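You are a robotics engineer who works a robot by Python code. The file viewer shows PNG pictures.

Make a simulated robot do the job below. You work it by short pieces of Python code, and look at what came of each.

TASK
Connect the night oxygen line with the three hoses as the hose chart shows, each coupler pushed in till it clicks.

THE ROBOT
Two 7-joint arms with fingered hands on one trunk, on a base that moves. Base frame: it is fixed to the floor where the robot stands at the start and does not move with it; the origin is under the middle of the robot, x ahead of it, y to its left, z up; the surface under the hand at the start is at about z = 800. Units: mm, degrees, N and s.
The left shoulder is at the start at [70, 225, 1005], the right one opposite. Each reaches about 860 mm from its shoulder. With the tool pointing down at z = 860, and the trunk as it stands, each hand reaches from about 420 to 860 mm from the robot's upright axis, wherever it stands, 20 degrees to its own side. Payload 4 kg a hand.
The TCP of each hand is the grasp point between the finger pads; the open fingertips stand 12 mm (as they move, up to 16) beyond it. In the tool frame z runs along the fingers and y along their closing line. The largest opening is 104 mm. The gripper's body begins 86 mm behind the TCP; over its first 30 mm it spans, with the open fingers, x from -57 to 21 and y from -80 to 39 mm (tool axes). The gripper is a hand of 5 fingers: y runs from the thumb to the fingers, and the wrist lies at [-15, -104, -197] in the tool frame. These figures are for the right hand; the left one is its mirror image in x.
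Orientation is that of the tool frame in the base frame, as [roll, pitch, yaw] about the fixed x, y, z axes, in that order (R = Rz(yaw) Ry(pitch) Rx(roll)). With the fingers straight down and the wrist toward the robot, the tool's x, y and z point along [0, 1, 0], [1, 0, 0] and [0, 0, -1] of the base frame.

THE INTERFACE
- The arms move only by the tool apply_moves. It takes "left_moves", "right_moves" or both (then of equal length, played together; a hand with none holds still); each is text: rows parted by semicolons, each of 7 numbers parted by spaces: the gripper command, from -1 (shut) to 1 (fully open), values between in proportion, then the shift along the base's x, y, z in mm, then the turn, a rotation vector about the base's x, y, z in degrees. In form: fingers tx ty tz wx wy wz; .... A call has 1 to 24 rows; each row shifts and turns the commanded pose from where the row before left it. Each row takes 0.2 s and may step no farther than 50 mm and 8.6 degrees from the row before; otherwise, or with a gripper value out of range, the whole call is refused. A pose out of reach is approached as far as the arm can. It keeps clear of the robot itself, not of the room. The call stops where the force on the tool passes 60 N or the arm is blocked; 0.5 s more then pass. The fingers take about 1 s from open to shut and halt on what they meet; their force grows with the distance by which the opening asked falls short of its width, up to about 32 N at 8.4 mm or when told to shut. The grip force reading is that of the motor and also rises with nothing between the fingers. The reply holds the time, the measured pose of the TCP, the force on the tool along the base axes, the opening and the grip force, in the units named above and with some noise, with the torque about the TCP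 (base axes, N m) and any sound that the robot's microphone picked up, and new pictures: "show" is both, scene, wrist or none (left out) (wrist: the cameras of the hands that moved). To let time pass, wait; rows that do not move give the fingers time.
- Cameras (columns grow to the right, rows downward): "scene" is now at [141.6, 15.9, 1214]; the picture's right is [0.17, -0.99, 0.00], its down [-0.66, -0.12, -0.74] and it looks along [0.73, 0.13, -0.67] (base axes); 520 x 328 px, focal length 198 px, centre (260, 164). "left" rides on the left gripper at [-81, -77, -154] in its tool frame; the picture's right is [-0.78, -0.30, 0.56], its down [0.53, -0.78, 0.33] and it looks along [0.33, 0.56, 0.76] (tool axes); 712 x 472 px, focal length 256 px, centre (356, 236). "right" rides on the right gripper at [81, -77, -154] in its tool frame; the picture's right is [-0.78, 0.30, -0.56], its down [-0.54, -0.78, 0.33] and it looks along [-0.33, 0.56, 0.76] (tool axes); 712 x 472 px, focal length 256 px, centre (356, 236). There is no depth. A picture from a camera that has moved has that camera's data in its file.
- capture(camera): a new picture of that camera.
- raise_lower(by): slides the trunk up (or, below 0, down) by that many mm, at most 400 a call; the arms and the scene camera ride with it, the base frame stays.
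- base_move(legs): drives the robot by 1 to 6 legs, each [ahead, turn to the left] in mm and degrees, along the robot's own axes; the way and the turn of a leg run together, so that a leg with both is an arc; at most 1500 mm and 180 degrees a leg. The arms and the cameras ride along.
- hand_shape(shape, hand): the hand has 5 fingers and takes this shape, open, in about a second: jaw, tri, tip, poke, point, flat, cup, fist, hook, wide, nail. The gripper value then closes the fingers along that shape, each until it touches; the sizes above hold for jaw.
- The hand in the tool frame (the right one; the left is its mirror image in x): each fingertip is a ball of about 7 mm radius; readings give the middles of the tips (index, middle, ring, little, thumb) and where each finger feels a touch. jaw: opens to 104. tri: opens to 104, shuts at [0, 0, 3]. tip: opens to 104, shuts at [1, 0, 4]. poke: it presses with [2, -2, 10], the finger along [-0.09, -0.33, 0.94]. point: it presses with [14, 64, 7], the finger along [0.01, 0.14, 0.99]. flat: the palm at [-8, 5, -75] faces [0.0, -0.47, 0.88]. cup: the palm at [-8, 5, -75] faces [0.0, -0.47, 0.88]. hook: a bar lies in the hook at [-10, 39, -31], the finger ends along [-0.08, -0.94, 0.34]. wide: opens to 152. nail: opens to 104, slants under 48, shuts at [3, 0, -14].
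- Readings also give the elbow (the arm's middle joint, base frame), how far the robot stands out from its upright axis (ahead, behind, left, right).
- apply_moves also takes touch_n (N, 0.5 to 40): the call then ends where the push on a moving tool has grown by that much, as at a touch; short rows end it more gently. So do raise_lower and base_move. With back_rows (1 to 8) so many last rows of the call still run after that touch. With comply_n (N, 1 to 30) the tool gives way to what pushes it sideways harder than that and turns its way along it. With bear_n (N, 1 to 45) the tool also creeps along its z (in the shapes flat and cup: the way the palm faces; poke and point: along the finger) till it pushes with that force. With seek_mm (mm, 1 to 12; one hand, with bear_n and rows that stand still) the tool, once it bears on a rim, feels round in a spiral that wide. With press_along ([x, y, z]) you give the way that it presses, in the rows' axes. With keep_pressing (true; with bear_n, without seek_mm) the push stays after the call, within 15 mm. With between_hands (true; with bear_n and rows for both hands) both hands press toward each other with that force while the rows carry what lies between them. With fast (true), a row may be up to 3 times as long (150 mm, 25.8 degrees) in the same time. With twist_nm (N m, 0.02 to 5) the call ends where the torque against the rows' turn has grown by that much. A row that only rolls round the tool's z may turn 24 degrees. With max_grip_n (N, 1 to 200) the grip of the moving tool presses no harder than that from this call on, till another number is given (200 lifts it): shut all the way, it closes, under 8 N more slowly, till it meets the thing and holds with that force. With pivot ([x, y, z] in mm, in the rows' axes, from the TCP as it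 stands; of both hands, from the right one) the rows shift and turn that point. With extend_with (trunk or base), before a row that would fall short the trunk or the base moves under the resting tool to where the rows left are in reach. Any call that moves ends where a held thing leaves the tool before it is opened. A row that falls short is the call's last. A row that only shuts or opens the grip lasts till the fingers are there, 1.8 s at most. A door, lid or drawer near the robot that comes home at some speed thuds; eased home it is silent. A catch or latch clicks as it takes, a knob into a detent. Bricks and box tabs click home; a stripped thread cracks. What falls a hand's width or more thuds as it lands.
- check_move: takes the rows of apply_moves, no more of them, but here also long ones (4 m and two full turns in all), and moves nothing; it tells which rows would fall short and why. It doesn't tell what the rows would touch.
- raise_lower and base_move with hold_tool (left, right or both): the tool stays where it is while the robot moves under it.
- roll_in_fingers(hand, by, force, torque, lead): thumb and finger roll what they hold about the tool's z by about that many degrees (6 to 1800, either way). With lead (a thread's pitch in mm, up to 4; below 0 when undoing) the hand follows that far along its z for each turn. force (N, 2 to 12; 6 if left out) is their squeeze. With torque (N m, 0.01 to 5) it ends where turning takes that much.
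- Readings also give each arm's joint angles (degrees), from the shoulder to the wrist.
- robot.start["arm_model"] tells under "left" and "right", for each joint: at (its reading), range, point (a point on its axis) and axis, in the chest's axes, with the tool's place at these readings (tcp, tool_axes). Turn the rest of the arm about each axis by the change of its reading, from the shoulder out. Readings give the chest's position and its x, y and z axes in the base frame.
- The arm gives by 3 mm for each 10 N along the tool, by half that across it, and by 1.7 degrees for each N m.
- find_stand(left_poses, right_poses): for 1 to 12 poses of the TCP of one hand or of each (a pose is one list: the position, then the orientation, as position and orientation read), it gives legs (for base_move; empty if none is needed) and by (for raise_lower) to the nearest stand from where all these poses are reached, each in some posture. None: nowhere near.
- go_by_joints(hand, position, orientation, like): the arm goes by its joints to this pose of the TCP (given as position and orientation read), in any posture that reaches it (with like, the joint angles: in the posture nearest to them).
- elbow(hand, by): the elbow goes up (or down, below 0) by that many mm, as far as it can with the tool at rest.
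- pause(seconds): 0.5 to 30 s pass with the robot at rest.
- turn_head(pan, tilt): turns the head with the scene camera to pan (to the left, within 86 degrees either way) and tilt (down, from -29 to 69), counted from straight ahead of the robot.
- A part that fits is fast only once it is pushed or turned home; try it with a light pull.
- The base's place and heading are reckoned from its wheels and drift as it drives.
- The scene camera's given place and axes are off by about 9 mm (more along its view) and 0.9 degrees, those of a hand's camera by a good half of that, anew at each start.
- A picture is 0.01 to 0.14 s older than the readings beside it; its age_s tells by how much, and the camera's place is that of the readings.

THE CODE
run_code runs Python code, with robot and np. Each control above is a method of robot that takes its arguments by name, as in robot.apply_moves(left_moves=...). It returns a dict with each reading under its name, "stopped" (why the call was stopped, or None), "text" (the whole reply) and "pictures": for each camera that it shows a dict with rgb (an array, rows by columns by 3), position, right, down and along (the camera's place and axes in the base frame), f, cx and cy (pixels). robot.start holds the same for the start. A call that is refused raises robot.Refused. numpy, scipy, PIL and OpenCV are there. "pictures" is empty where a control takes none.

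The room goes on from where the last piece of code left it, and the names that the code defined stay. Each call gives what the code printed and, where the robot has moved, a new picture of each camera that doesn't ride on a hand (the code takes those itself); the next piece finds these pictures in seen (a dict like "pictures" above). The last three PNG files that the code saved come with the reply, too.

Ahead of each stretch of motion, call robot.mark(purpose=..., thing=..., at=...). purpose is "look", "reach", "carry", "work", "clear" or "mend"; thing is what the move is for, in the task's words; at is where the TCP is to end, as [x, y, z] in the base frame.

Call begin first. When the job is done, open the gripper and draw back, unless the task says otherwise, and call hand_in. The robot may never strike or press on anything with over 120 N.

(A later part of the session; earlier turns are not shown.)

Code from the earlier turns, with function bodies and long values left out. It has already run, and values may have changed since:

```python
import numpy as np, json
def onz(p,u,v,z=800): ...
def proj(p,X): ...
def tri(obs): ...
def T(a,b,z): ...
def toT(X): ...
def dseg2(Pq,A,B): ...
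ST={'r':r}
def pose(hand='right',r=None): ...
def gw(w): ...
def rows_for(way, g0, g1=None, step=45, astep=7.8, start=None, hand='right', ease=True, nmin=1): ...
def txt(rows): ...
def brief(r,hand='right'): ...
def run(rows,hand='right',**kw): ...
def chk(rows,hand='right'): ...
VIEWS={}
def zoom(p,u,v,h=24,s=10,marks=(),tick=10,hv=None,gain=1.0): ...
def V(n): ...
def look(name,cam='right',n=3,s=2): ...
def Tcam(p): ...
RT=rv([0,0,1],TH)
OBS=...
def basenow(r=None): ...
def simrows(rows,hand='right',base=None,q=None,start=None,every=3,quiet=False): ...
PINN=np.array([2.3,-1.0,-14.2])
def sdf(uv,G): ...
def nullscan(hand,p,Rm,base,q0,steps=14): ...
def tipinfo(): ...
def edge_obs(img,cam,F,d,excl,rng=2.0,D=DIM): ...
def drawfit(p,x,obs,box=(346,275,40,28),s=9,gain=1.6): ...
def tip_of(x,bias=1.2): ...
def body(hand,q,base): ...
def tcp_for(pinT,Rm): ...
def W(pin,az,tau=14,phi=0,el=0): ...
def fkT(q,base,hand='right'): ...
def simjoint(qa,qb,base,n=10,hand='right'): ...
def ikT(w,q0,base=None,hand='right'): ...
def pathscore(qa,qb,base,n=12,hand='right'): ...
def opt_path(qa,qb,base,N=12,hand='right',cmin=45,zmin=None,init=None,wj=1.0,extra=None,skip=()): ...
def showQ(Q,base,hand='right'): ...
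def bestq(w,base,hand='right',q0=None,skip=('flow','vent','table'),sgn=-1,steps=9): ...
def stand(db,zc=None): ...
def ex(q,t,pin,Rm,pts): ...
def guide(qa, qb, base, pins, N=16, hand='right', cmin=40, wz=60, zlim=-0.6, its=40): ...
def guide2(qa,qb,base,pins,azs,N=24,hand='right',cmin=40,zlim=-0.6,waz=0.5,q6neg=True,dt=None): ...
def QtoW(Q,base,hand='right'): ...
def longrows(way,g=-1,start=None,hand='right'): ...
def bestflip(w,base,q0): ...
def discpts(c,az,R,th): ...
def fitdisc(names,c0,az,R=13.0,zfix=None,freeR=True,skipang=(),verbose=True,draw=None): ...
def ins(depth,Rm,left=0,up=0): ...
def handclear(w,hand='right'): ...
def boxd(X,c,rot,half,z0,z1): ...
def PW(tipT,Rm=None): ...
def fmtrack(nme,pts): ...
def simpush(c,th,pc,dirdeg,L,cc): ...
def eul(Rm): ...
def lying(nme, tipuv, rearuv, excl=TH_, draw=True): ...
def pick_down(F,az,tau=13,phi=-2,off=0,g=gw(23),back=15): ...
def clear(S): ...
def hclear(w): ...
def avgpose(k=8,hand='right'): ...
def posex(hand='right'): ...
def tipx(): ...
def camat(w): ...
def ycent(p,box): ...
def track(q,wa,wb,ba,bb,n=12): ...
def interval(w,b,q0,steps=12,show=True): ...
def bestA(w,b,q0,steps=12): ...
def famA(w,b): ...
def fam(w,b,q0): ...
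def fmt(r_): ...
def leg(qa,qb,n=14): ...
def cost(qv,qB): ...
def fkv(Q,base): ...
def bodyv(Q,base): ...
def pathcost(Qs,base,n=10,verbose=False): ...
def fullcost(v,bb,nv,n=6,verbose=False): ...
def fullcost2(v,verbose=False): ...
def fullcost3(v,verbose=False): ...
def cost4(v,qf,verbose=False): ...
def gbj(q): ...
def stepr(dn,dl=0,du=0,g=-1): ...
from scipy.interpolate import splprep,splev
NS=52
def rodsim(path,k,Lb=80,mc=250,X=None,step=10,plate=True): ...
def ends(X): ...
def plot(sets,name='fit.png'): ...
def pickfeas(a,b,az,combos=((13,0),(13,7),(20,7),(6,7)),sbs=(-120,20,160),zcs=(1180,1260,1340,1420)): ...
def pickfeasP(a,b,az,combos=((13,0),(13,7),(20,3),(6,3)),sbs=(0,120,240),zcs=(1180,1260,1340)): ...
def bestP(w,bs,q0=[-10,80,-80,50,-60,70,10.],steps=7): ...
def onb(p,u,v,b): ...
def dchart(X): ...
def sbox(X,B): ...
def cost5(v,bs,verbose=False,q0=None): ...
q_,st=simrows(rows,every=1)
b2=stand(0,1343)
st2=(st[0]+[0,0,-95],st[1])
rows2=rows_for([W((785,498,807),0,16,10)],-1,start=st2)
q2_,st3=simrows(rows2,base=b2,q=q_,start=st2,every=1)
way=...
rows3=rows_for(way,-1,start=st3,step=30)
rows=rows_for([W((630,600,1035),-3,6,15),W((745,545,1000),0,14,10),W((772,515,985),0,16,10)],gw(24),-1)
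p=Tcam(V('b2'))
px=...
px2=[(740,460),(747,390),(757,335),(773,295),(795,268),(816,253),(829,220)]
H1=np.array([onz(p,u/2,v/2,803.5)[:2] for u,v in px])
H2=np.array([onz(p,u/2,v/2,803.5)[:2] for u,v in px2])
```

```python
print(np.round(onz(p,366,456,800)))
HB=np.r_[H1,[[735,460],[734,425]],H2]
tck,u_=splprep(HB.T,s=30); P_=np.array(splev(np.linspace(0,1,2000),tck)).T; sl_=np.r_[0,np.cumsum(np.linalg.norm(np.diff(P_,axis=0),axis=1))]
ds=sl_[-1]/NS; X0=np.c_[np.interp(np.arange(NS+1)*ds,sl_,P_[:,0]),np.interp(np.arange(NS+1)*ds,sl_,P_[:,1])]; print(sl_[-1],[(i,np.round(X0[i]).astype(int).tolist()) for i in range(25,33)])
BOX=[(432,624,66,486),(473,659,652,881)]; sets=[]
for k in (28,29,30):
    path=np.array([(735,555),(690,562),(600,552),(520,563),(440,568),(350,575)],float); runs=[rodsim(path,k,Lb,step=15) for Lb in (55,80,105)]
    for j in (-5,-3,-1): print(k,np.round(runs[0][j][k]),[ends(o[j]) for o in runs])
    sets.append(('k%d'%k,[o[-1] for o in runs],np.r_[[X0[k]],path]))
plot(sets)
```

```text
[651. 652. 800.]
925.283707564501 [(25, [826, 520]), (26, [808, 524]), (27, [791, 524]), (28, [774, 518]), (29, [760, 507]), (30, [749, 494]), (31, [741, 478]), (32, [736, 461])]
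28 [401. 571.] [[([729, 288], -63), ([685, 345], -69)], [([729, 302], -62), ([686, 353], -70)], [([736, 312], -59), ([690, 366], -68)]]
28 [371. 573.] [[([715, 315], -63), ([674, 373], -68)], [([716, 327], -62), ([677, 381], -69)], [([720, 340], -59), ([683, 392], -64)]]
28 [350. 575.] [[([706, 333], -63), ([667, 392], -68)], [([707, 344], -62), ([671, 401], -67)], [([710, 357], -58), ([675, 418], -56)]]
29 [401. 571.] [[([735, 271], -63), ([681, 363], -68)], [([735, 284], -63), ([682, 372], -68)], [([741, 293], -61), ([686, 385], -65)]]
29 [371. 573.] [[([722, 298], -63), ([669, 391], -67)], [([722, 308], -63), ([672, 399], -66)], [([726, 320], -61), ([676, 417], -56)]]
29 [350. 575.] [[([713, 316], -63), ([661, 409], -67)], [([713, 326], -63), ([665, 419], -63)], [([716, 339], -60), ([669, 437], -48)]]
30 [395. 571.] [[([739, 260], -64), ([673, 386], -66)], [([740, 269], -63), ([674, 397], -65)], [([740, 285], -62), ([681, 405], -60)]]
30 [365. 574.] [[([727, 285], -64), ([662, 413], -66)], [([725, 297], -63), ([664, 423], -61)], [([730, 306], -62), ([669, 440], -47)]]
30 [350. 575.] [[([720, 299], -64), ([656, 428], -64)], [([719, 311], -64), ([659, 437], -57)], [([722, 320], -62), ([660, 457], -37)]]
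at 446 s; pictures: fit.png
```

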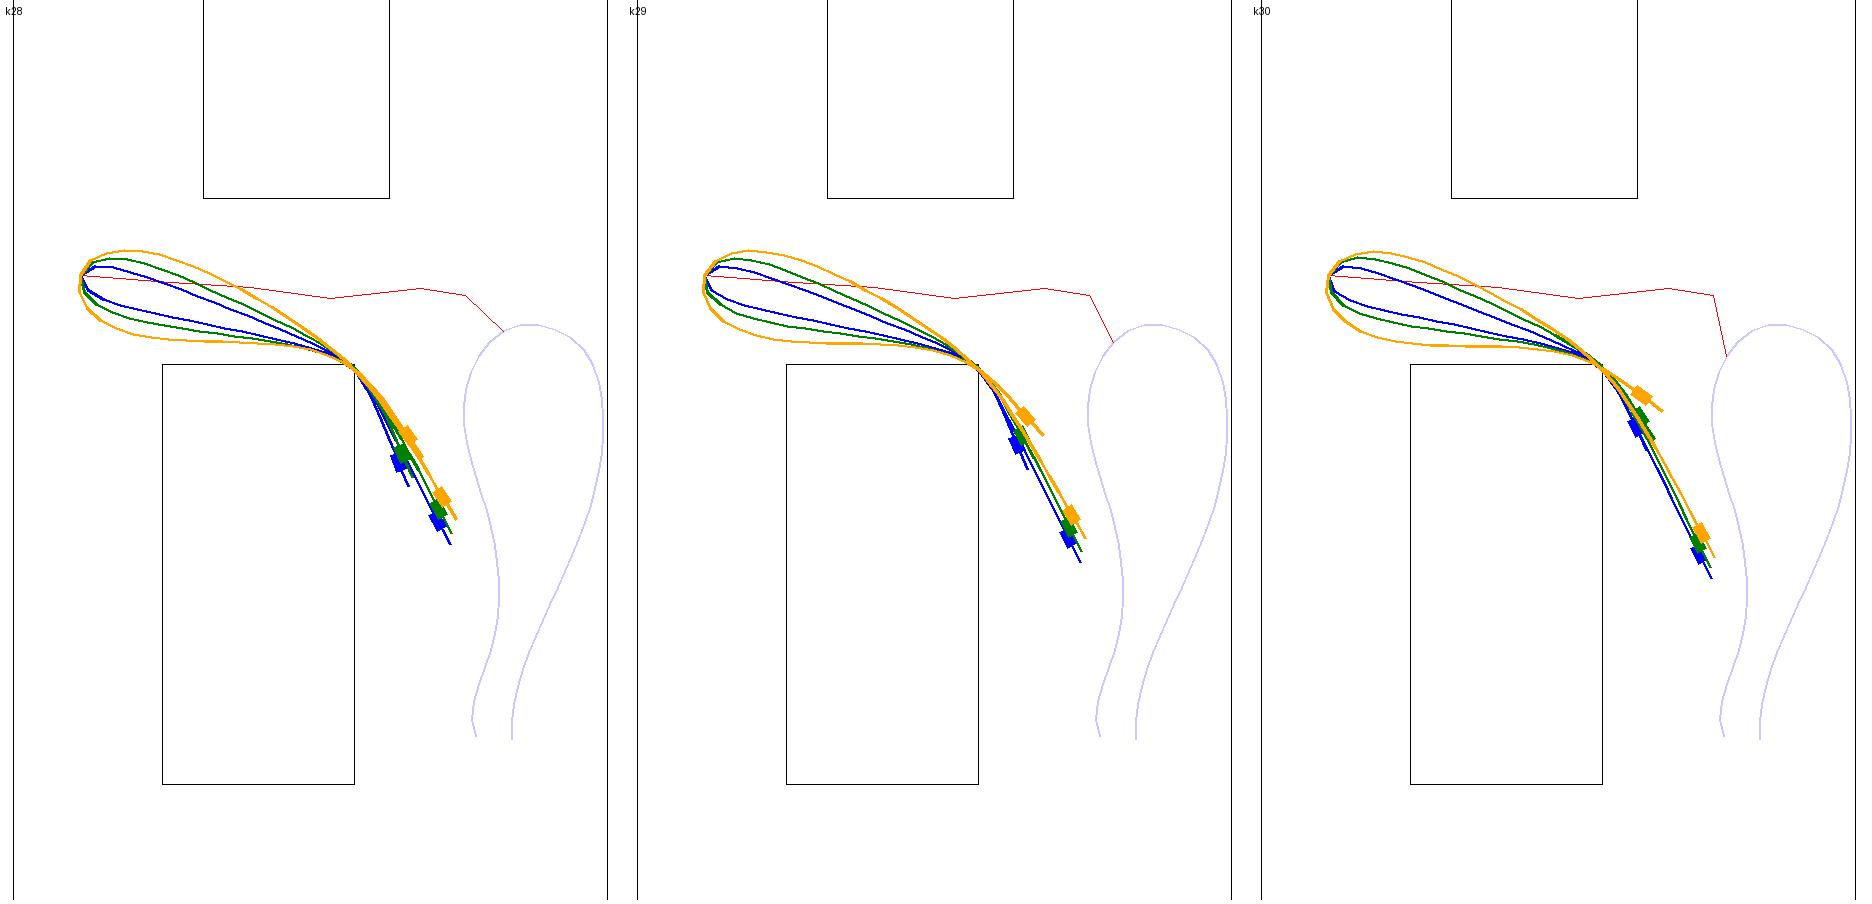

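```python
r=robot.raise_lower(by=-125); ST['r']=r; brief(r); print(basenow()); look('b3','right')
w=W((783,492,816),0,12,9)
rows=rows_for([w],-1,step=14,astep=4,ease=False)+[np.r_[-1,0,0,-2.0,0,0,0] for i in range(8)]
res=robot.check_move(right_moves=txt(rows)); print(res['text'])
if 'every row is in reach' in res['text']:
    r=run(rows,touch_n=3); p0,R0=pose(); print('pinch',toT(p0+R0@PINN),r.get('right_touch')); look('b4','right')
```

```text
t 448.6 stop None | T [774.1 518.  845.9] ori [-169.4, -15.6, -13.0] F [0.3, 0.5, 0.6] w 0.0 gf 10.0 q [-30.5, 92.5, -62.1, 62.5, -58.7, 29.5, -29.9] elb [ 533.9  598.1 1305.9]
(np.float64(-20.231315673374404), np.float64(521.3066888752957), 89.7, np.float64(1313.1))
every row is in reach
right fingertips at the last pose, as now bent (base frame): [[857.0, 343.0, 799.0], [836.0, 347.0, 841.0], [819.0, 352.0, 843.0], [806.0, 355.0, 847.0], [857.0, 354.0, 802.0]]
t 452.4 stop stopped in row 10 (right hand): the force on the tool changed by as much as was asked; the commanded pose now lies on the row's line, as far along as the tool got | T [783.2 493.3 796. ] ori [-171.2, -12.1, -11.7] F [0.0, -0.8, 1.1] w 0.0 gf 10.1 q [-24.4, 78.0, -58.6, 42.1, -60.8, 39.1, -42.8] elb [ 521.6  560.7 1232.1]
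   >> right joints allow a turn about the tool's z of: [20.0, -30.0] | stopped in row 10 (right hand): the force on the tool changed by as much as was asked; the commanded pose now lies on the row's line, as far along as the tool got
pinch [782.5 492.1 810.4] [[-0.1, 22.8, -14.9], None, None, None, None]
at 452 s; pictures: scene, b3.png, b4.png
```

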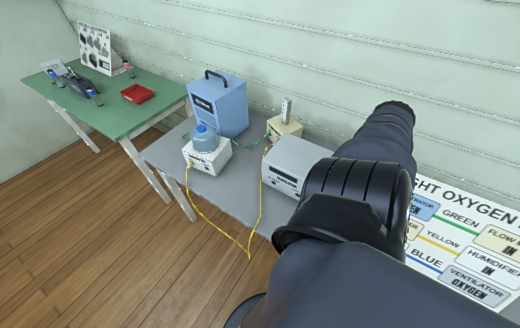

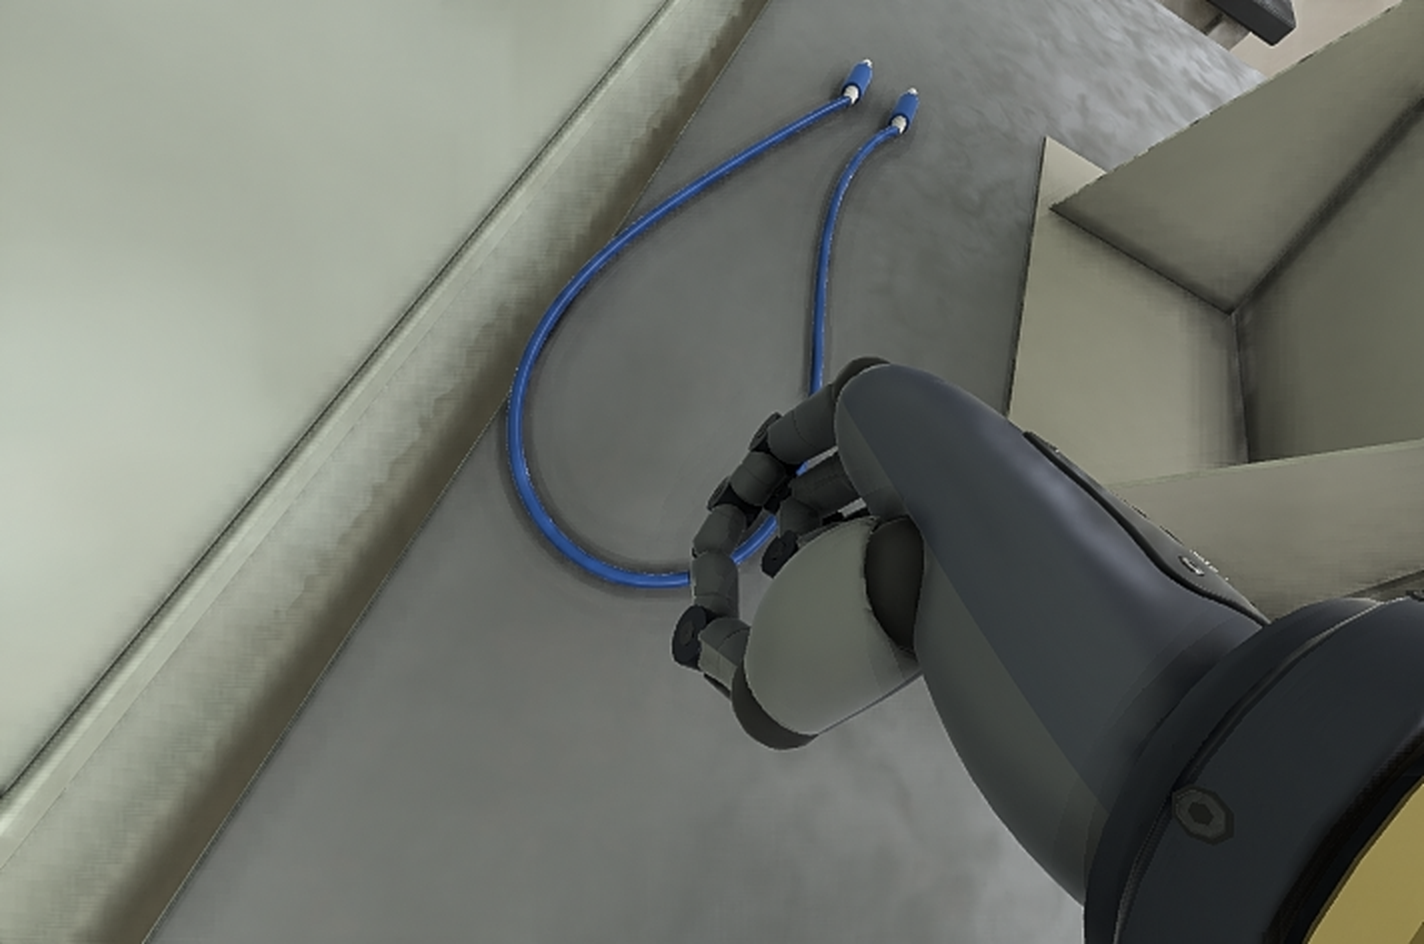

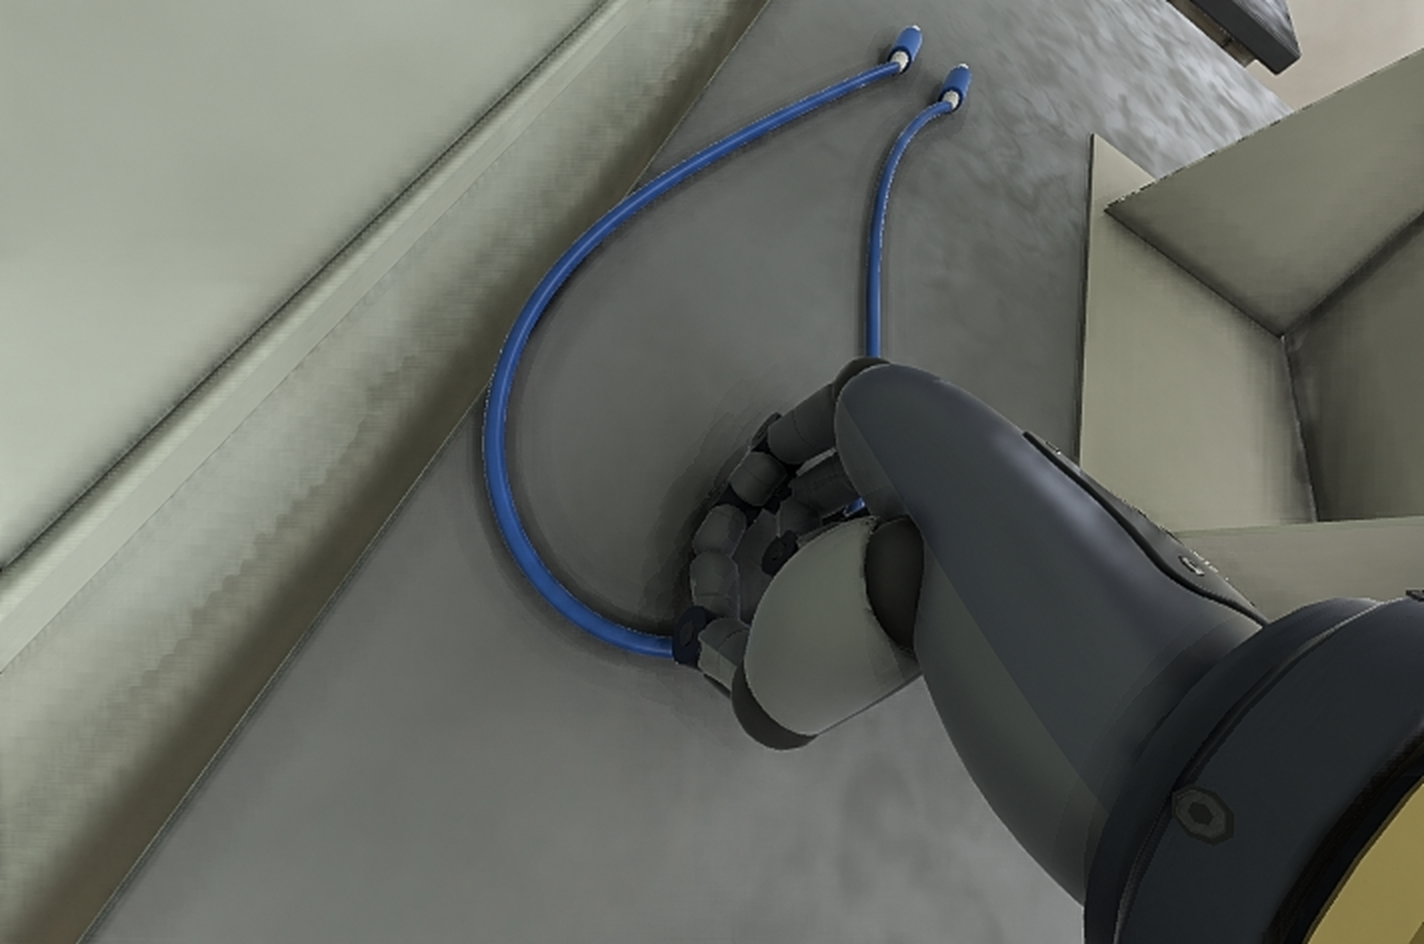

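```python
r=ST['r']; print(r['right_fingertips'],r['right_ft_torque'])
pp,RR=pose()
for f_ in r['right_fingertips']: print(np.round(toT(pp+RR@np.array(f_)),1))
print('touch',np.round(toT(pp+RR@np.array(r['right_touch'][0])),1))
pa,pb,pc=Tcam(V('b2')),Tcam(V('b3')),Tcam(V('b4'))
print(tri([(pa,942/2,248/2),(pb,1045/2,137/2),(pc,1092/2,134/2)]))
print(np.round(pc['position'],1),[np.round(onz(pc,u/2,v/2,803.5)) for u,v in ((670,646),(600,625),(510,520),(855,505),(874,350))])
zoom(VIEWS['b4'],380,270,70,8,gain=1.8).save('fit.png')
```

```text
[[4.0, 3.9, -14.4], [-8.4, -1.4, -58.6], [-25.1, -3.8, -64.3], [-36.5, -6.9, -71.3], [2.4, -6.7, -15.8]] [0.01, 0.01, 0.0]
[784.1 487.2 810.2]
[762.6 486.3 851.1]
[745.1 488.4 853.4]
[732.5 490.7 858.3]
[782.2 497.5 812.8]
touch [780.  468.6 807. ]
(array([622.8,  62.1, 800.5]), [array([-0.3, -0.2]), array([ 0.3, -0.7]), array([-0.,  1.])])
[826.9 540.  964.7] [array([786., 521., 804.]), array([809., 524., 804.]), array([847., 507., 804.]), array([738., 446., 804.]), array([748., 370., 804.])]
at 452 s; pictures: fit.png
```

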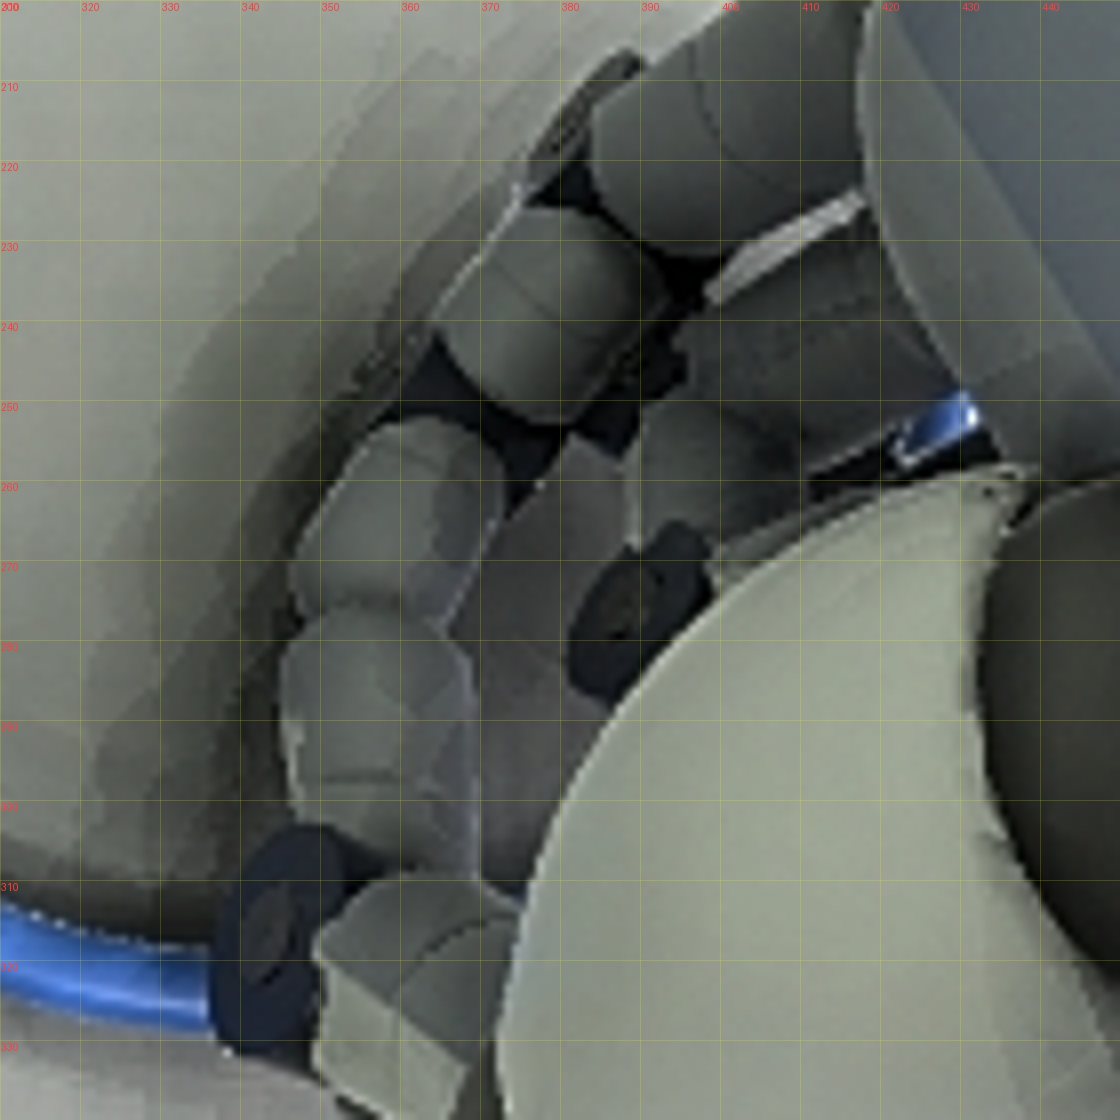

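```python
def WD(a,b,tau,phi,az=0): return W((a,b,810.2+23*(np.sin(np.radians(phi))-np.sin(np.radians(9)))),az,tau,phi)
robot.mark(purpose='work',thing='blue hose (draw it out from behind the chart)',at=T(345,610,797).tolist())
rows=rows_for([WD(760,522,12,8),WD(730,546,11,10),WD(685,555,9,12),WD(620,550,7,13)],-1,step=20); simrows(rows,quiet=True)
r=run(rows,bear_n=2,press_along=[0,0,-1]); p0,R0=pose(); print('pinch',toT(p0+R0@PINN),r.get('right_touch')); look('b5','right')
```

```text
worst (13, 'vent', 5)
t 455.1 stop None | T [620.6 551.5 796.5] ori [-166.6, -6.5, -11.9] F [1.3, 0.5, 3.0] w 0.0 gf 9.9 q [-24.3, 94.1, -64.2, 88.6, -89.8, 25.4, 3.6] elb [ 533.9  600.8 1316.7]
   >> right joints allow a turn about the tool's z of: [280.0, -40.0]
pinch [621.2 549.2 810.7] [[1.9, 22.2, -10.0], None, None, None, None]
at 455 s; pictures: scene, b5.png
```

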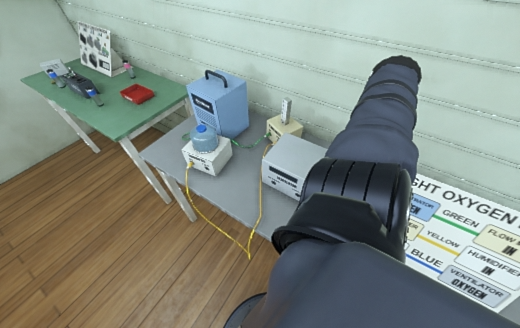

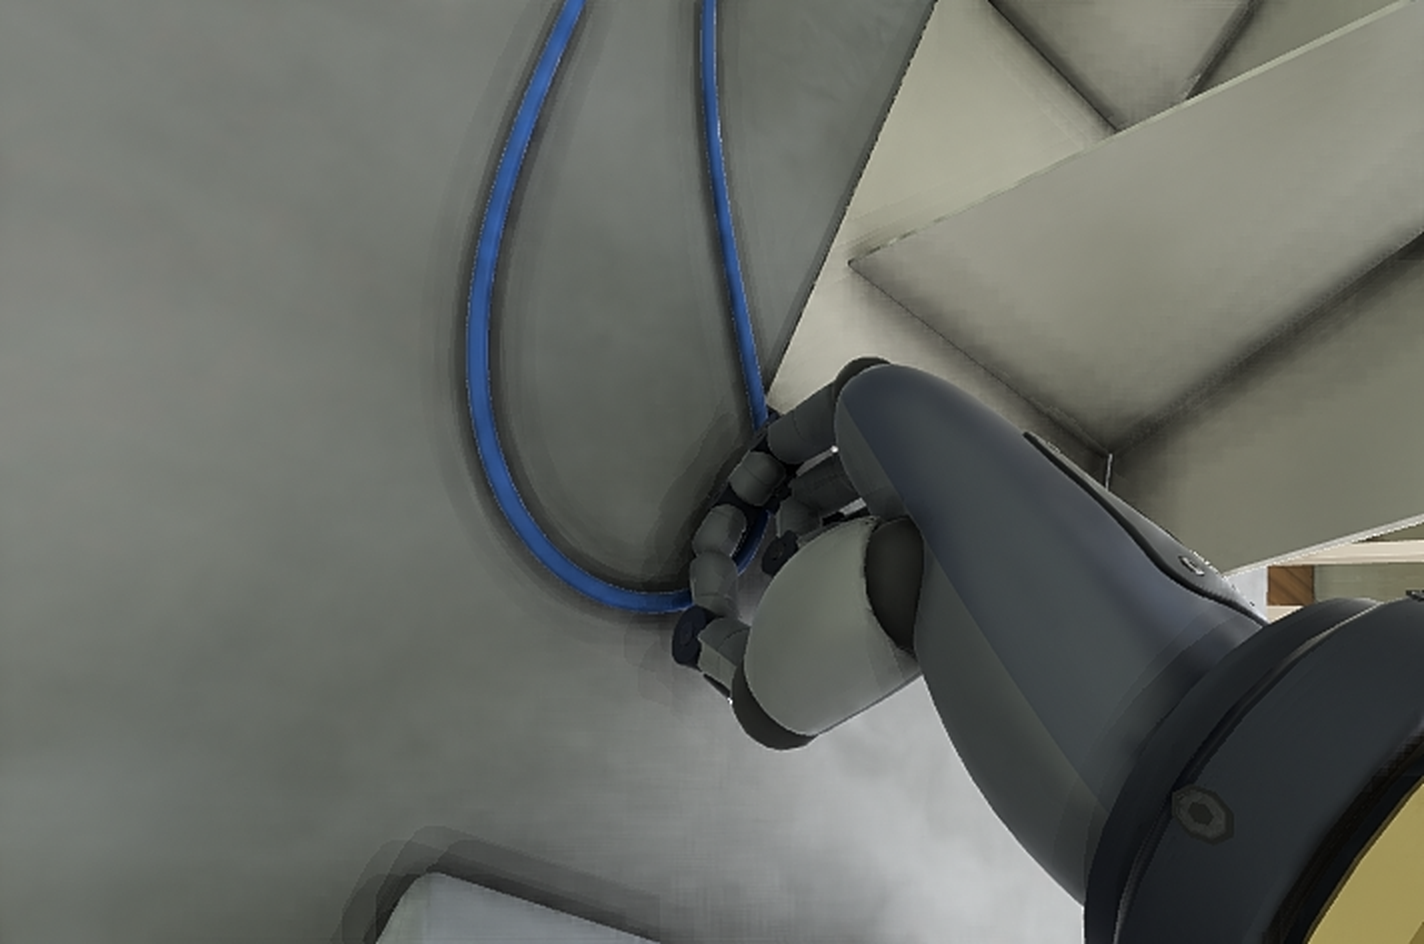

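```python
def WD(a,b,tau,phi,az=0): return W((a,b,810.3+23*(np.sin(np.radians(phi))-np.sin(np.radians(13)))),az,tau,phi)
way=[WD(570,551,6,15),WD(510,561,6,15),WD(440,566,8,14,5),WD(385,578,14,10,20),WD(350,600,18,8,32)]
rows=rows_for(way,-1,step=20,astep=6); q_,st=simrows(rows,every=1); chk(rows)
cv=camat(way[-1]); print([np.round(proj(cv,T(*X))) for X in ((707,344,807),(671,401,807),(624,486,803))],np.round(toT(cv['position'])))
```

```text
0 [609.7 551.5 796.6] q [-25.  95. -64.  91. -93.  25.   8.] err 0.000 elb [ 535.  600. 1318.] vent 24
1 [589.9 552.2 796.8] q [ -25.   95.  -64.   95. -101.   24.   16.] err 0.000 elb [ 535.  601. 1321.] vent 26
2 [570.3 553.7 796.9] q [ -25.   96.  -64.   99. -108.   24.   24.] err 0.000 elb [ 535.  602. 1322.] vent 27
3 [550.8 556.4 796.9] q [ -24.   95.  -64.  102. -115.   26.   31.] err 0.000 elb [ 535.  602. 1322.] vent 24
4 [531.4 560.1 796.9] q [ -24.   95.  -64.  106. -120.   29.   37.] err 0.000 elb [ 535.  601. 1320.] chart 20
5 [512.  563.4 796.9] q [ -23.   94.  -64.  109. -125.   31.   42.] err 0.000 elb [ 535.  599. 1317.] vent 17
6 [492.4 565.1 796.9] q [ -23.   93.  -63.  112. -130.   35.   47.] err 0.000 elb [ 535.  597. 1311.] chart 16
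7 [472.6 566.  796.8] q [ -22.   92.  -63.  115. -135.   40.   51.] err 0.000 elb [ 535.  594. 1302.] chart 12
8 [452.9 567.1 796.6] q [ -22.   90.  -63.  118. -139.   45.   54.] err 0.000 elb [ 535.  590. 1292.] chart 18
9 [433.3 569.3 796.4] q [ -21.   87.  -62.  120. -142.   51.   56.] err 0.000 elb [ 533.  584. 1277.] vent 22
10 [413.5 572.4 795.8] q [ -20.   83.  -62.  123. -147.   61.   56.] err 0.000 elb [ 530.  576. 1253.] vent 20
11 [394.3 576.9 795.1] q [ -19.   78.  -62.  124. -151.   71.   55.] err 0.000 elb [ 523.  568. 1226.] vent 37
12 [376.6 584.  794.6] q [ -18.   72.  -63.  125. -155.   80.   53.] err 0.000 elb [ 514.  562. 1200.] vent 63
13 [360.  594.8 794.3] q [ -16.   68.  -64.  126. -160.   89.   50.] err 0.000 elb [ 503.  558. 1174.] chart 81
14 [351.3 602.  794.1] q [ -15.   65.  -65.  126. -162.   93.   48.] err 0.000 elb [ 496.  557. 1160.] chart 92
worst (12, 'chart', 7)
15 rows: every row is in reach
right fingertips at the last pose, as now bent (base frame): [[452.0, 526.0, 807.0], [428.0, 517.0, 846.0], [411.0, 512.0, 847.0], [398.0, 509.0, 849.0], [445.0, 535.0, 809.0]]
[array([343., -57.]), array([323., -38.]), array([281.,  -0.])] [347. 657. 968.]
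at 455 s; pictures: scene
```

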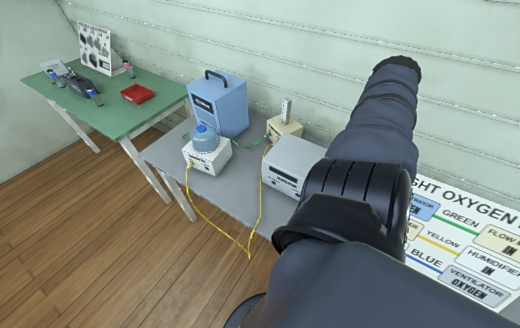

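```python
OBS['vent']=(np.array([472,651,800.]),np.array([660,883,952.]))
def dchart(X):
    db=np.maximum(np.maximum(66-X[:,1],X[:,1]-486),0)
    d1=np.hypot(dseg2(X[:,[0,2]],(434,800),(586,1066)),db)
    db2=np.maximum(np.maximum(130-X[:,1],X[:,1]-404),0)
    d2=np.hypot(dseg2(X[:,[0,2]],(616,800),(552,995)),db2)
    return np.minimum(d1,d2)-2
def pf(a,b,az,cb=521):
    best=(-99,None)
    for tau,phi in ((13,0),(13,5),(20,0),(6,0)):
        w=W((a,b,808),az,tau,phi)
        for zc in (1190,1250,1313):
            bs=(-20,cb,89.7,zc); q,e=ikT(w,[-10,80,-80,50,-60,70,10.],bs)
            if e>2e-3: continue
            for m,qq,el,e,S in nullscan('right',w[0],w[1],bs,q,steps=4):
                if e>2e-3 or qq[3]<22: continue
                c=clear(S); k=min(c,key=c.get); sc=min(c[k],m*1.5)
                if sc>best[0]: best=(round(sc),tau,phi,zc,k,round(c[k]),int(np.argmin(dchart(S[:,:3])-S[:,3])),np.round(qq).astype(int).tolist())
    return best
for a,b,az in ((713,326,-63),(700,355,-61),(688,385,-59),(675,415,-55),(662,445,-48),(655,470,-35),(630,492,-35),(600,510,-35),(570,535,-38)): print((a,b,az),pf(a,b,az))
sets=[]
for tail in ([(350,590)],[(385,585),(350,650),(345,700)],[(385,585),(350,650),(345,780)]):
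    path=np.array([(760,522),(730,546),(685,555),(620,548),(570,545),(510,555),(440,560)]+tail,float); outs=[rodsim(path,28,Lb,step=15)[-1] for Lb in (65,90,115)]; print(tail[-1],[ends(X) for X in outs]); sets.append(('',outs,path))
plot(sets)
```

```text
(713, 326, -63) (3, 20, 0, 1190, 'chart', 3, 12, [-9, 82, -125, 36, 11, 71, -31])
(700, 355, -61) (22, 20, 0, 1190, 'chart', 22, 13, [-21, 90, -97, 49, -8, 64, -23])
(688, 385, -59) (26, 6, 0, 1190, 'chart', 26, 13, [-45, 90, -76, 48, 4, 70, -39])
(675, 415, -55) (23, 6, 0, 1190, 'chart', 23, 33, [17, 98, -120, 59, -16, 65, -30])
(662, 445, -48) (19, 6, 0, 1313, 'chart', 19, 27, [-41, 75, -37, 45, -47, 66, -17])
(655, 470, -35) (32, 6, 0, 1190, 'chart', 32, 27, [26, 106, -108, 79, -53, 58, -15])
(630, 492, -35) (27, 13, 5, 1313, 'vent', 27, 27, [-43, 88, -43, 74, -60, 43, 4])
(600, 510, -35) (14, 13, 5, 1190, 'vent', 14, 31, [29, 112, -102, 99, -74, 53, 15])
(570, 535, -38) (-1, 6, 0, 1313, 'vent', -1, 26, [-39, 88, -40, 80, -60, 51, 6])
(350, 590) [[([703, 340], -63), ([666, 400], -69)], [([704, 352], -61), ([669, 413], -62)], [([708, 365], -58), ([678, 427], -50)]]
(345, 700) [[([677, 391], -63), ([640, 460], -54)], [([679, 398], -59), ([638, 474], -36)], [([680, 409], -55), ([632, 484], -21)]]
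(345, 780) [[([652, 438], -59), ([606, 504], -35)], [([653, 443], -54), ([594, 509], -33)], [([654, 447], -51), ([578, 514], -30)]]
at 455 s; pictures: fit.png
```

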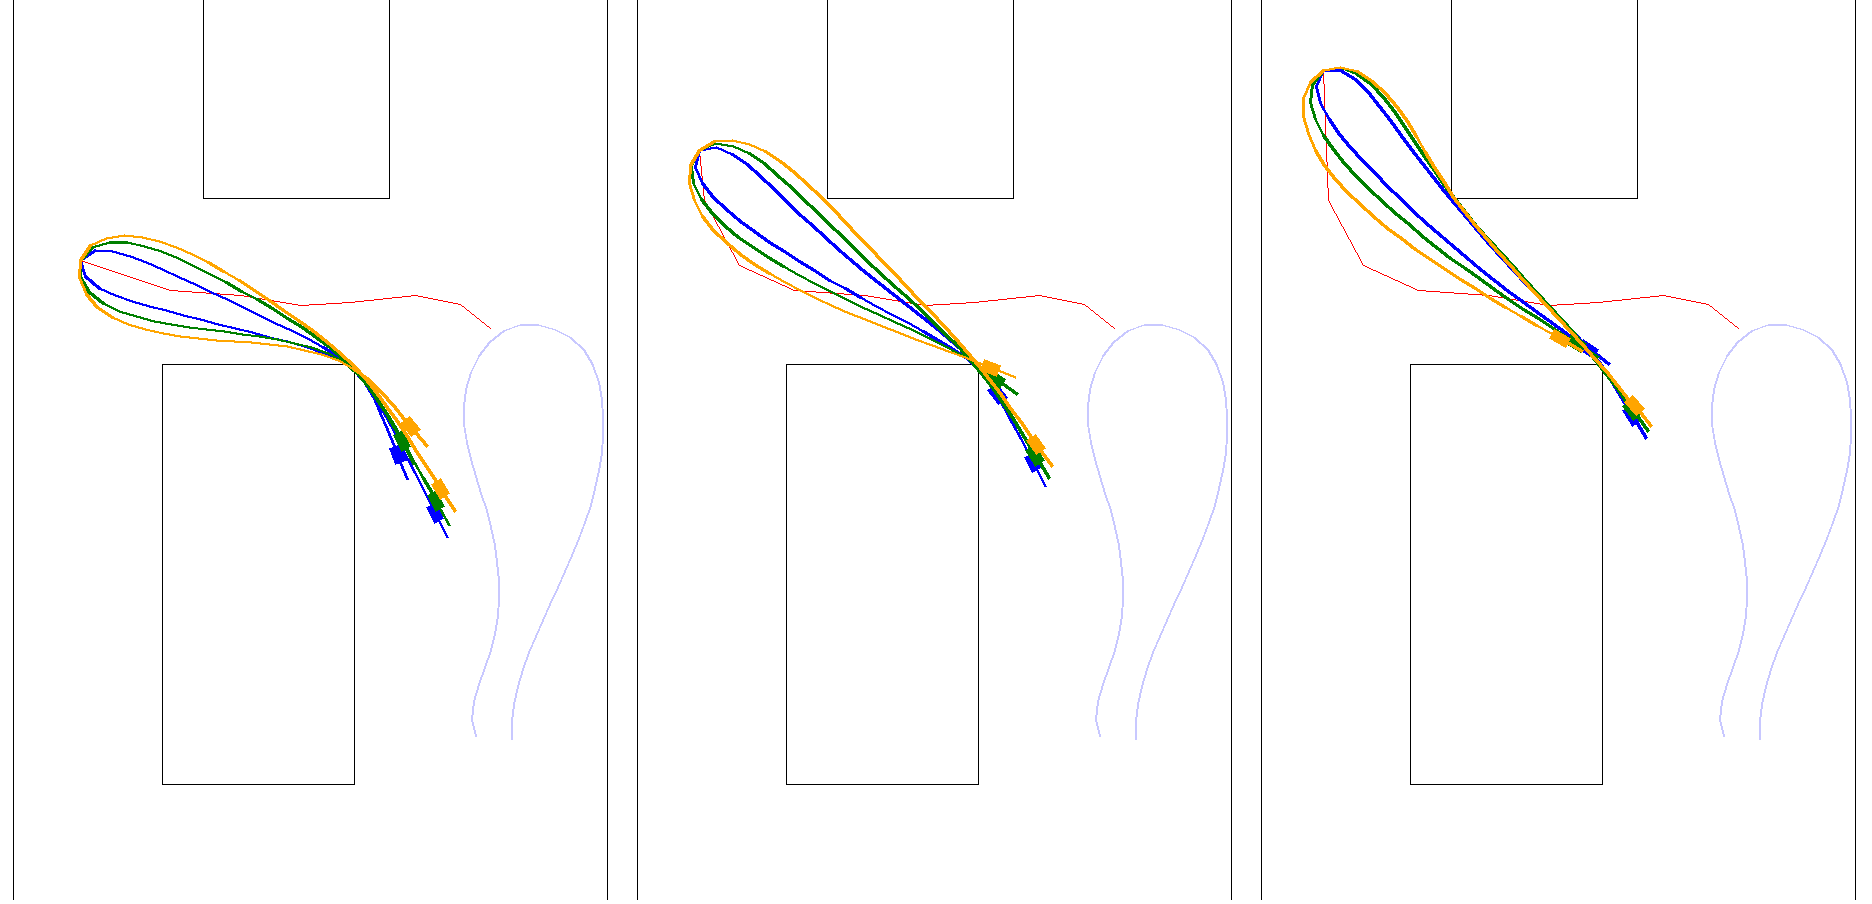

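```python
way=[WD(570,551,6,15),WD(510,561,6,15),WD(445,565,9,14,2),WD(385,575,14,11,5),WD(356,620,16,8,5),WD(353,678,16,6,5)]
rows=rows_for(way,-1,step=20,astep=6); q_,st=simrows(rows,every=2); res=robot.check_move(right_moves=txt(rows)); print(len(rows),res['text'])
if 'every row is in reach' in res['text']:
    r=run(rows,bear_n=2,press_along=[0,0,-1]); p0,R0=pose(); print('pinch',toT(p0+R0@PINN),r.get('right_touch')); look('b6','right')
```

```text
1 [590.8 552.2 796.8] q [ -25.   95.  -64.   95. -100.   24.   15.] err 0.000 elb [ 535.  601. 1321.] vent 29
3 [552.9 556.  796.9] q [ -25.   95.  -64.  102. -114.   26.   31.] err 0.000 elb [ 535.  602. 1322.] vent 27
5 [515.1 563.  796.9] q [ -23.   95.  -64.  108. -124.   31.   41.] err 0.000 elb [ 535.  599. 1317.] vent 21
7 [477.  565.7 796.8] q [ -22.   92.  -63.  114. -134.   39.   52.] err 0.000 elb [ 535.  594. 1304.] chart 15
9 [438.6 568.1 796.4] q [ -21.   88.  -62.  119. -140.   50.   58.] err 0.000 elb [ 534.  585. 1280.] chart 25
11 [397.9 572.4 795.6] q [ -19.   80.  -61.  123. -143.   65.   62.] err 0.000 elb [ 527.  573. 1240.] vent 30
13 [370.8 592.4 794.7] q [ -15.   73.  -60.  124. -142.   77.   62.] err 0.000 elb [ 515.  570. 1202.] vent 49
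15 [356.2 629.4 793.9] q [  -8.   67.  -58.  121. -137.   87.   59.] err 0.000 elb [ 503.  578. 1170.] vent 65
17 [353.4 667.5 793.3] q [  -3.   64.  -56.  118. -133.   92.   54.] err 0.000 elb [ 493.  591. 1152.] vent 68
18 [354.7 678.6 793.2] q [  -1.   63.  -55.  116. -132.   93.   53.] err 0.000 elb [ 491.  596. 1148.] vent 66
worst (15, 'chart', 7)
19 every row is in reach
right fingertips at the last pose, as now bent (base frame): [[466.0, 602.0, 806.0], [442.0, 606.0, 846.0], [425.0, 609.0, 847.0], [412.0, 612.0, 850.0], [465.0, 613.0, 808.0]]
t 459.4 stop None | T [353.3 679.  796.6] ori [-173.6, -15.9, -6.6] F [0.0, -1.8, 2.7] w 0.0 gf 9.7 q [-1.3, 63.3, -55.4, 116.8, -131.6, 93.2, 53.4] elb [ 488.9  599.8 1150.4]
   >> right joints allow a turn about the tool's z of: [90.0, -100.0]
pinch [351.6 678.3 810.9] None
at 460 s; pictures: scene, b6.png
```

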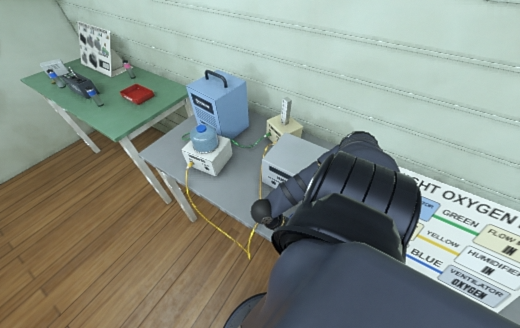

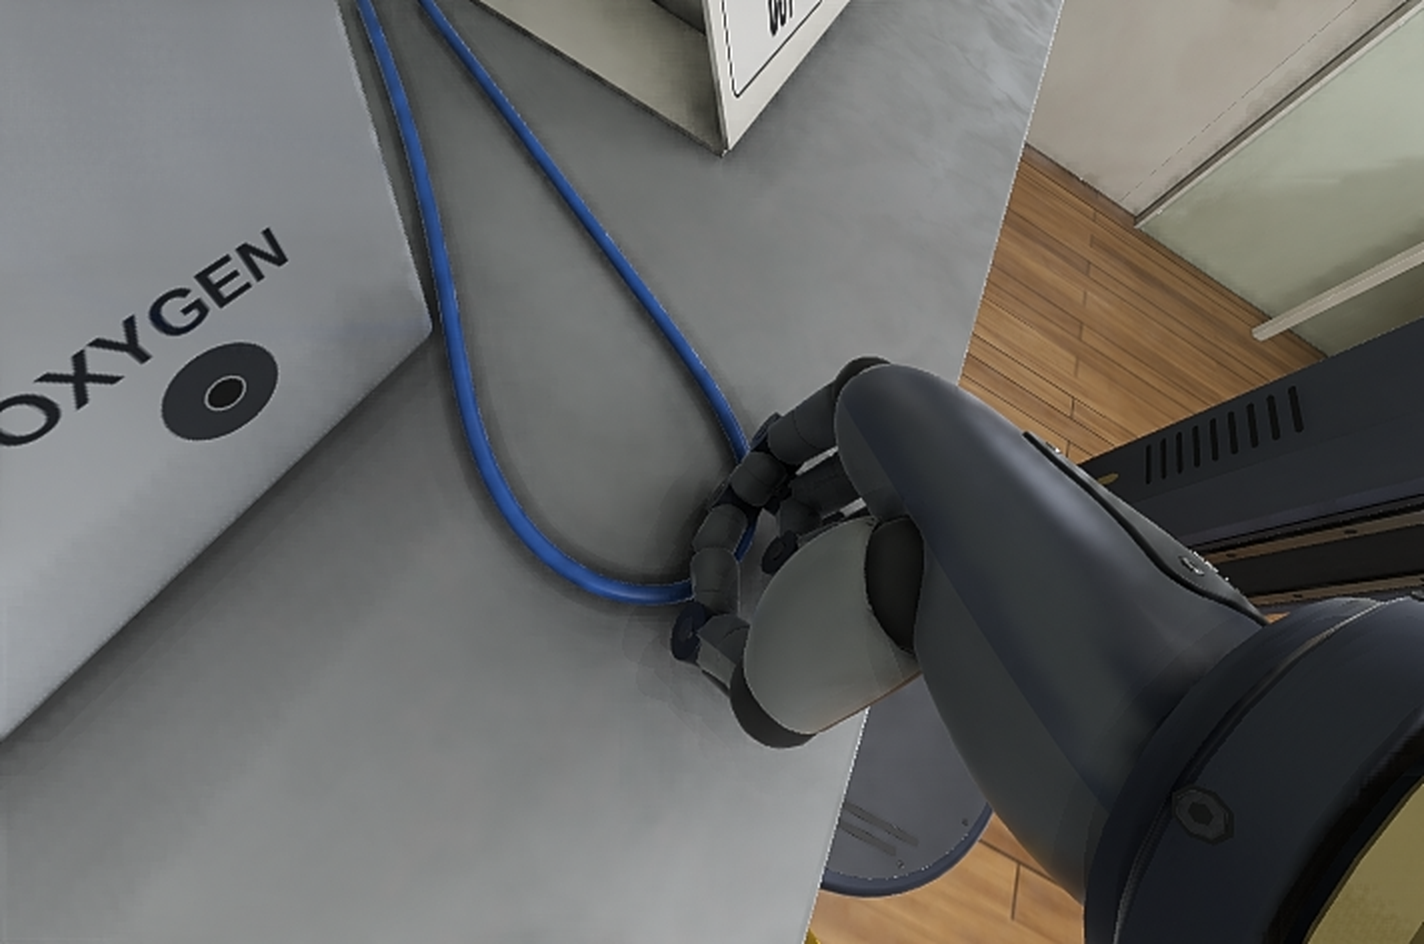

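```python
p=Tcam(V('b6')); cV2,_=fitdisc(['b6'],onz(p,222/2,392/2,842.2),-1,R=12.3,zfix=842.2); fitdisc(['b0','b6'],cV2,-1,R=12.3)
print(np.round(onz(p,725/2,153/2,800)),np.round(onz(p,432/2,330/2,801)))
p0,R0=pose()
way=[(p0+RT@np.array([3,-3,22.]),R0),W((400,600,865),0,14,12),W((480,570,878),-5,12,15),W((580,555,880),-15,12,12),W((655,505,880),-38,13,6),W((668,460,880),-48,13,4)]
rows=rows_for(way,-1,gw(23),step=38,astep=7); q_,st=simrows(rows,every=1); chk(rows)
cv=camat(way[-1]); print([np.round(proj(cv,T(*X))) for X in ((685,385,807),(645,455,807),(624,486,803))])
cv=camat(way[-2]); print([np.round(proj(cv,T(*X))) for X in ((685,385,807),(645,455,807),(624,486,803))])
```

```text
['b6'] centre [474.  712.4 842.2] R 12.48 n [48] rms 0.13 [array([112.6, 196.1])]
['b0', 'b6'] centre [471.6 713.  845.5] R 12.14 n [48, 48] rms 0.13 [array([239.9, 168.7]), array([112.6, 196.1])]
[436. 479. 800.] [476. 653. 801.]
0 [355.7 676.6 816.3] q [  -1.   66.  -54.  121. -130.   94.   55.] err 0.000 elb [ 500.  596. 1164.] vent 76
1 [366.6 657.3 833.4] q [  -6.   73.  -53.  126. -129.   88.   58.] err 0.000 elb [ 515.  588. 1200.] vent 76
2 [385.2 623.  844.6] q [ -13.   82.  -54.  130. -132.   77.   62.] err 0.000 elb [ 529.  585. 1250.] vent 72
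3 [406.4 597.9 852.5] q [ -18.   90.  -56.  132. -134.   65.   65.] err 0.000 elb [ 535.  593. 1295.] vent 63
4 [436.8 584.2 859.2] q [ -21.   98.  -59.  130. -134.   53.   66.] err 0.000 elb [ 534.  606. 1334.] vent 42
5 [472.3 574.8 863.4] q [ -22.  103.  -62.  126. -133.   41.   64.] err 0.000 elb [ 530.  618. 1363.] chart 35
6 [507.2 568.1 864.6] q [ -24.  106.  -63.  121. -124.   33.   58.] err 0.000 elb [ 527.  626. 1377.] chart 23
7 [544.1 564.1 865.4] q [ -27.  108.  -62.  114. -109.   28.   45.] err 0.000 elb [ 525.  634. 1384.] chart 21
8 [576.2 558.4 865.7] q [-29. 108. -61. 107. -92.  26.  30.] err 0.000 elb [ 524.  637. 1384.] chart 34
9 [601.4 548.9 865.7] q [-27. 107. -63. 100. -74.  28.  15.] err 0.000 elb [ 526.  632. 1379.] vent 38
10 [624.9 537.3 865.7] q [-24. 105. -66.  93. -61.  34.   5.] err 0.000 elb [ 529.  622. 1370.] vent 42
11 [644.2 522.7 865.6] q [-21. 102. -68.  85. -52.  39.  -1.] err 0.000 elb [ 531.  613. 1359.] vent 49
12 [656.5 503.7 865.6] q [-20. 100. -71.  78. -45.  44.  -5.] err 0.000 elb [ 533.  607. 1347.] vent 61
13 [664.9 476.8 865.6] q [-19.  97. -75.  72. -35.  48. -10.] err 0.000 elb [ 535.  600. 1333.] chart 55
14 [668.6 459.3 865.6] q [-20.  96. -78.  68. -30.  50. -14.] err 0.000 elb [ 535.  596. 1324.] chart 48
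worst (21, 'chart', 7)
15 rows: every row is in reach
right fingertips at the last pose, as now bent (base frame): [[736.0, 333.0, 878.0], [727.0, 353.0, 920.0], [719.0, 369.0, 922.0], [713.0, 381.0, 925.0], [742.0, 340.0, 880.0]]
[array([278., 232.]), array([347., 284.]), array([378., 306.])]
[array([269., 183.]), array([326., 243.]), array([353., 270.])]
at 460 s; pictures: scene
```

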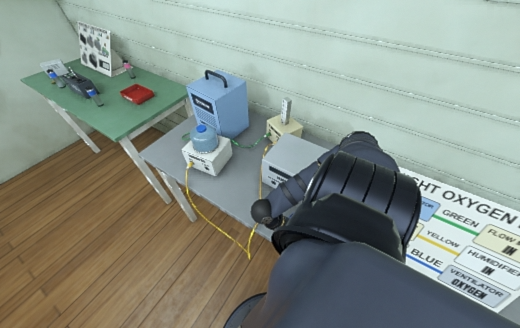

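```python
way=[(p0+RT@np.array([3,-3,22.]),R0),W((400,603,865),0,14,12),W((480,578,880),-5,12,15),W((580,562,882),-15,12,13),W((655,505,882),-38,13,6)]
rows=rows_for(way,-1,gw(23),step=38,astep=7); q_,st=simrows(rows,quiet=True)
robot.mark(purpose='reach',thing='blue hose coupler',at=T(685,385,795).tolist())
r=run(rows,max_grip_n=13); look('b7','right')
```

```text
worst (27, 'chart', 6)
t 462.6 stop None | T [656.6 507.  865.1] ori [-174.1, -12.7, -49.8] F [-0.2, -0.6, -0.5] w 23.5 gf 0.0 q [-15.6, 99.5, -74.3, 77.9, -45.7, 45.2, -4.7] elb [ 532.8  604.  1346.5]
   >> right joints allow a turn about the tool's z of: [220.0, -100.0]
at 463 s; pictures: scene, b7.png
```

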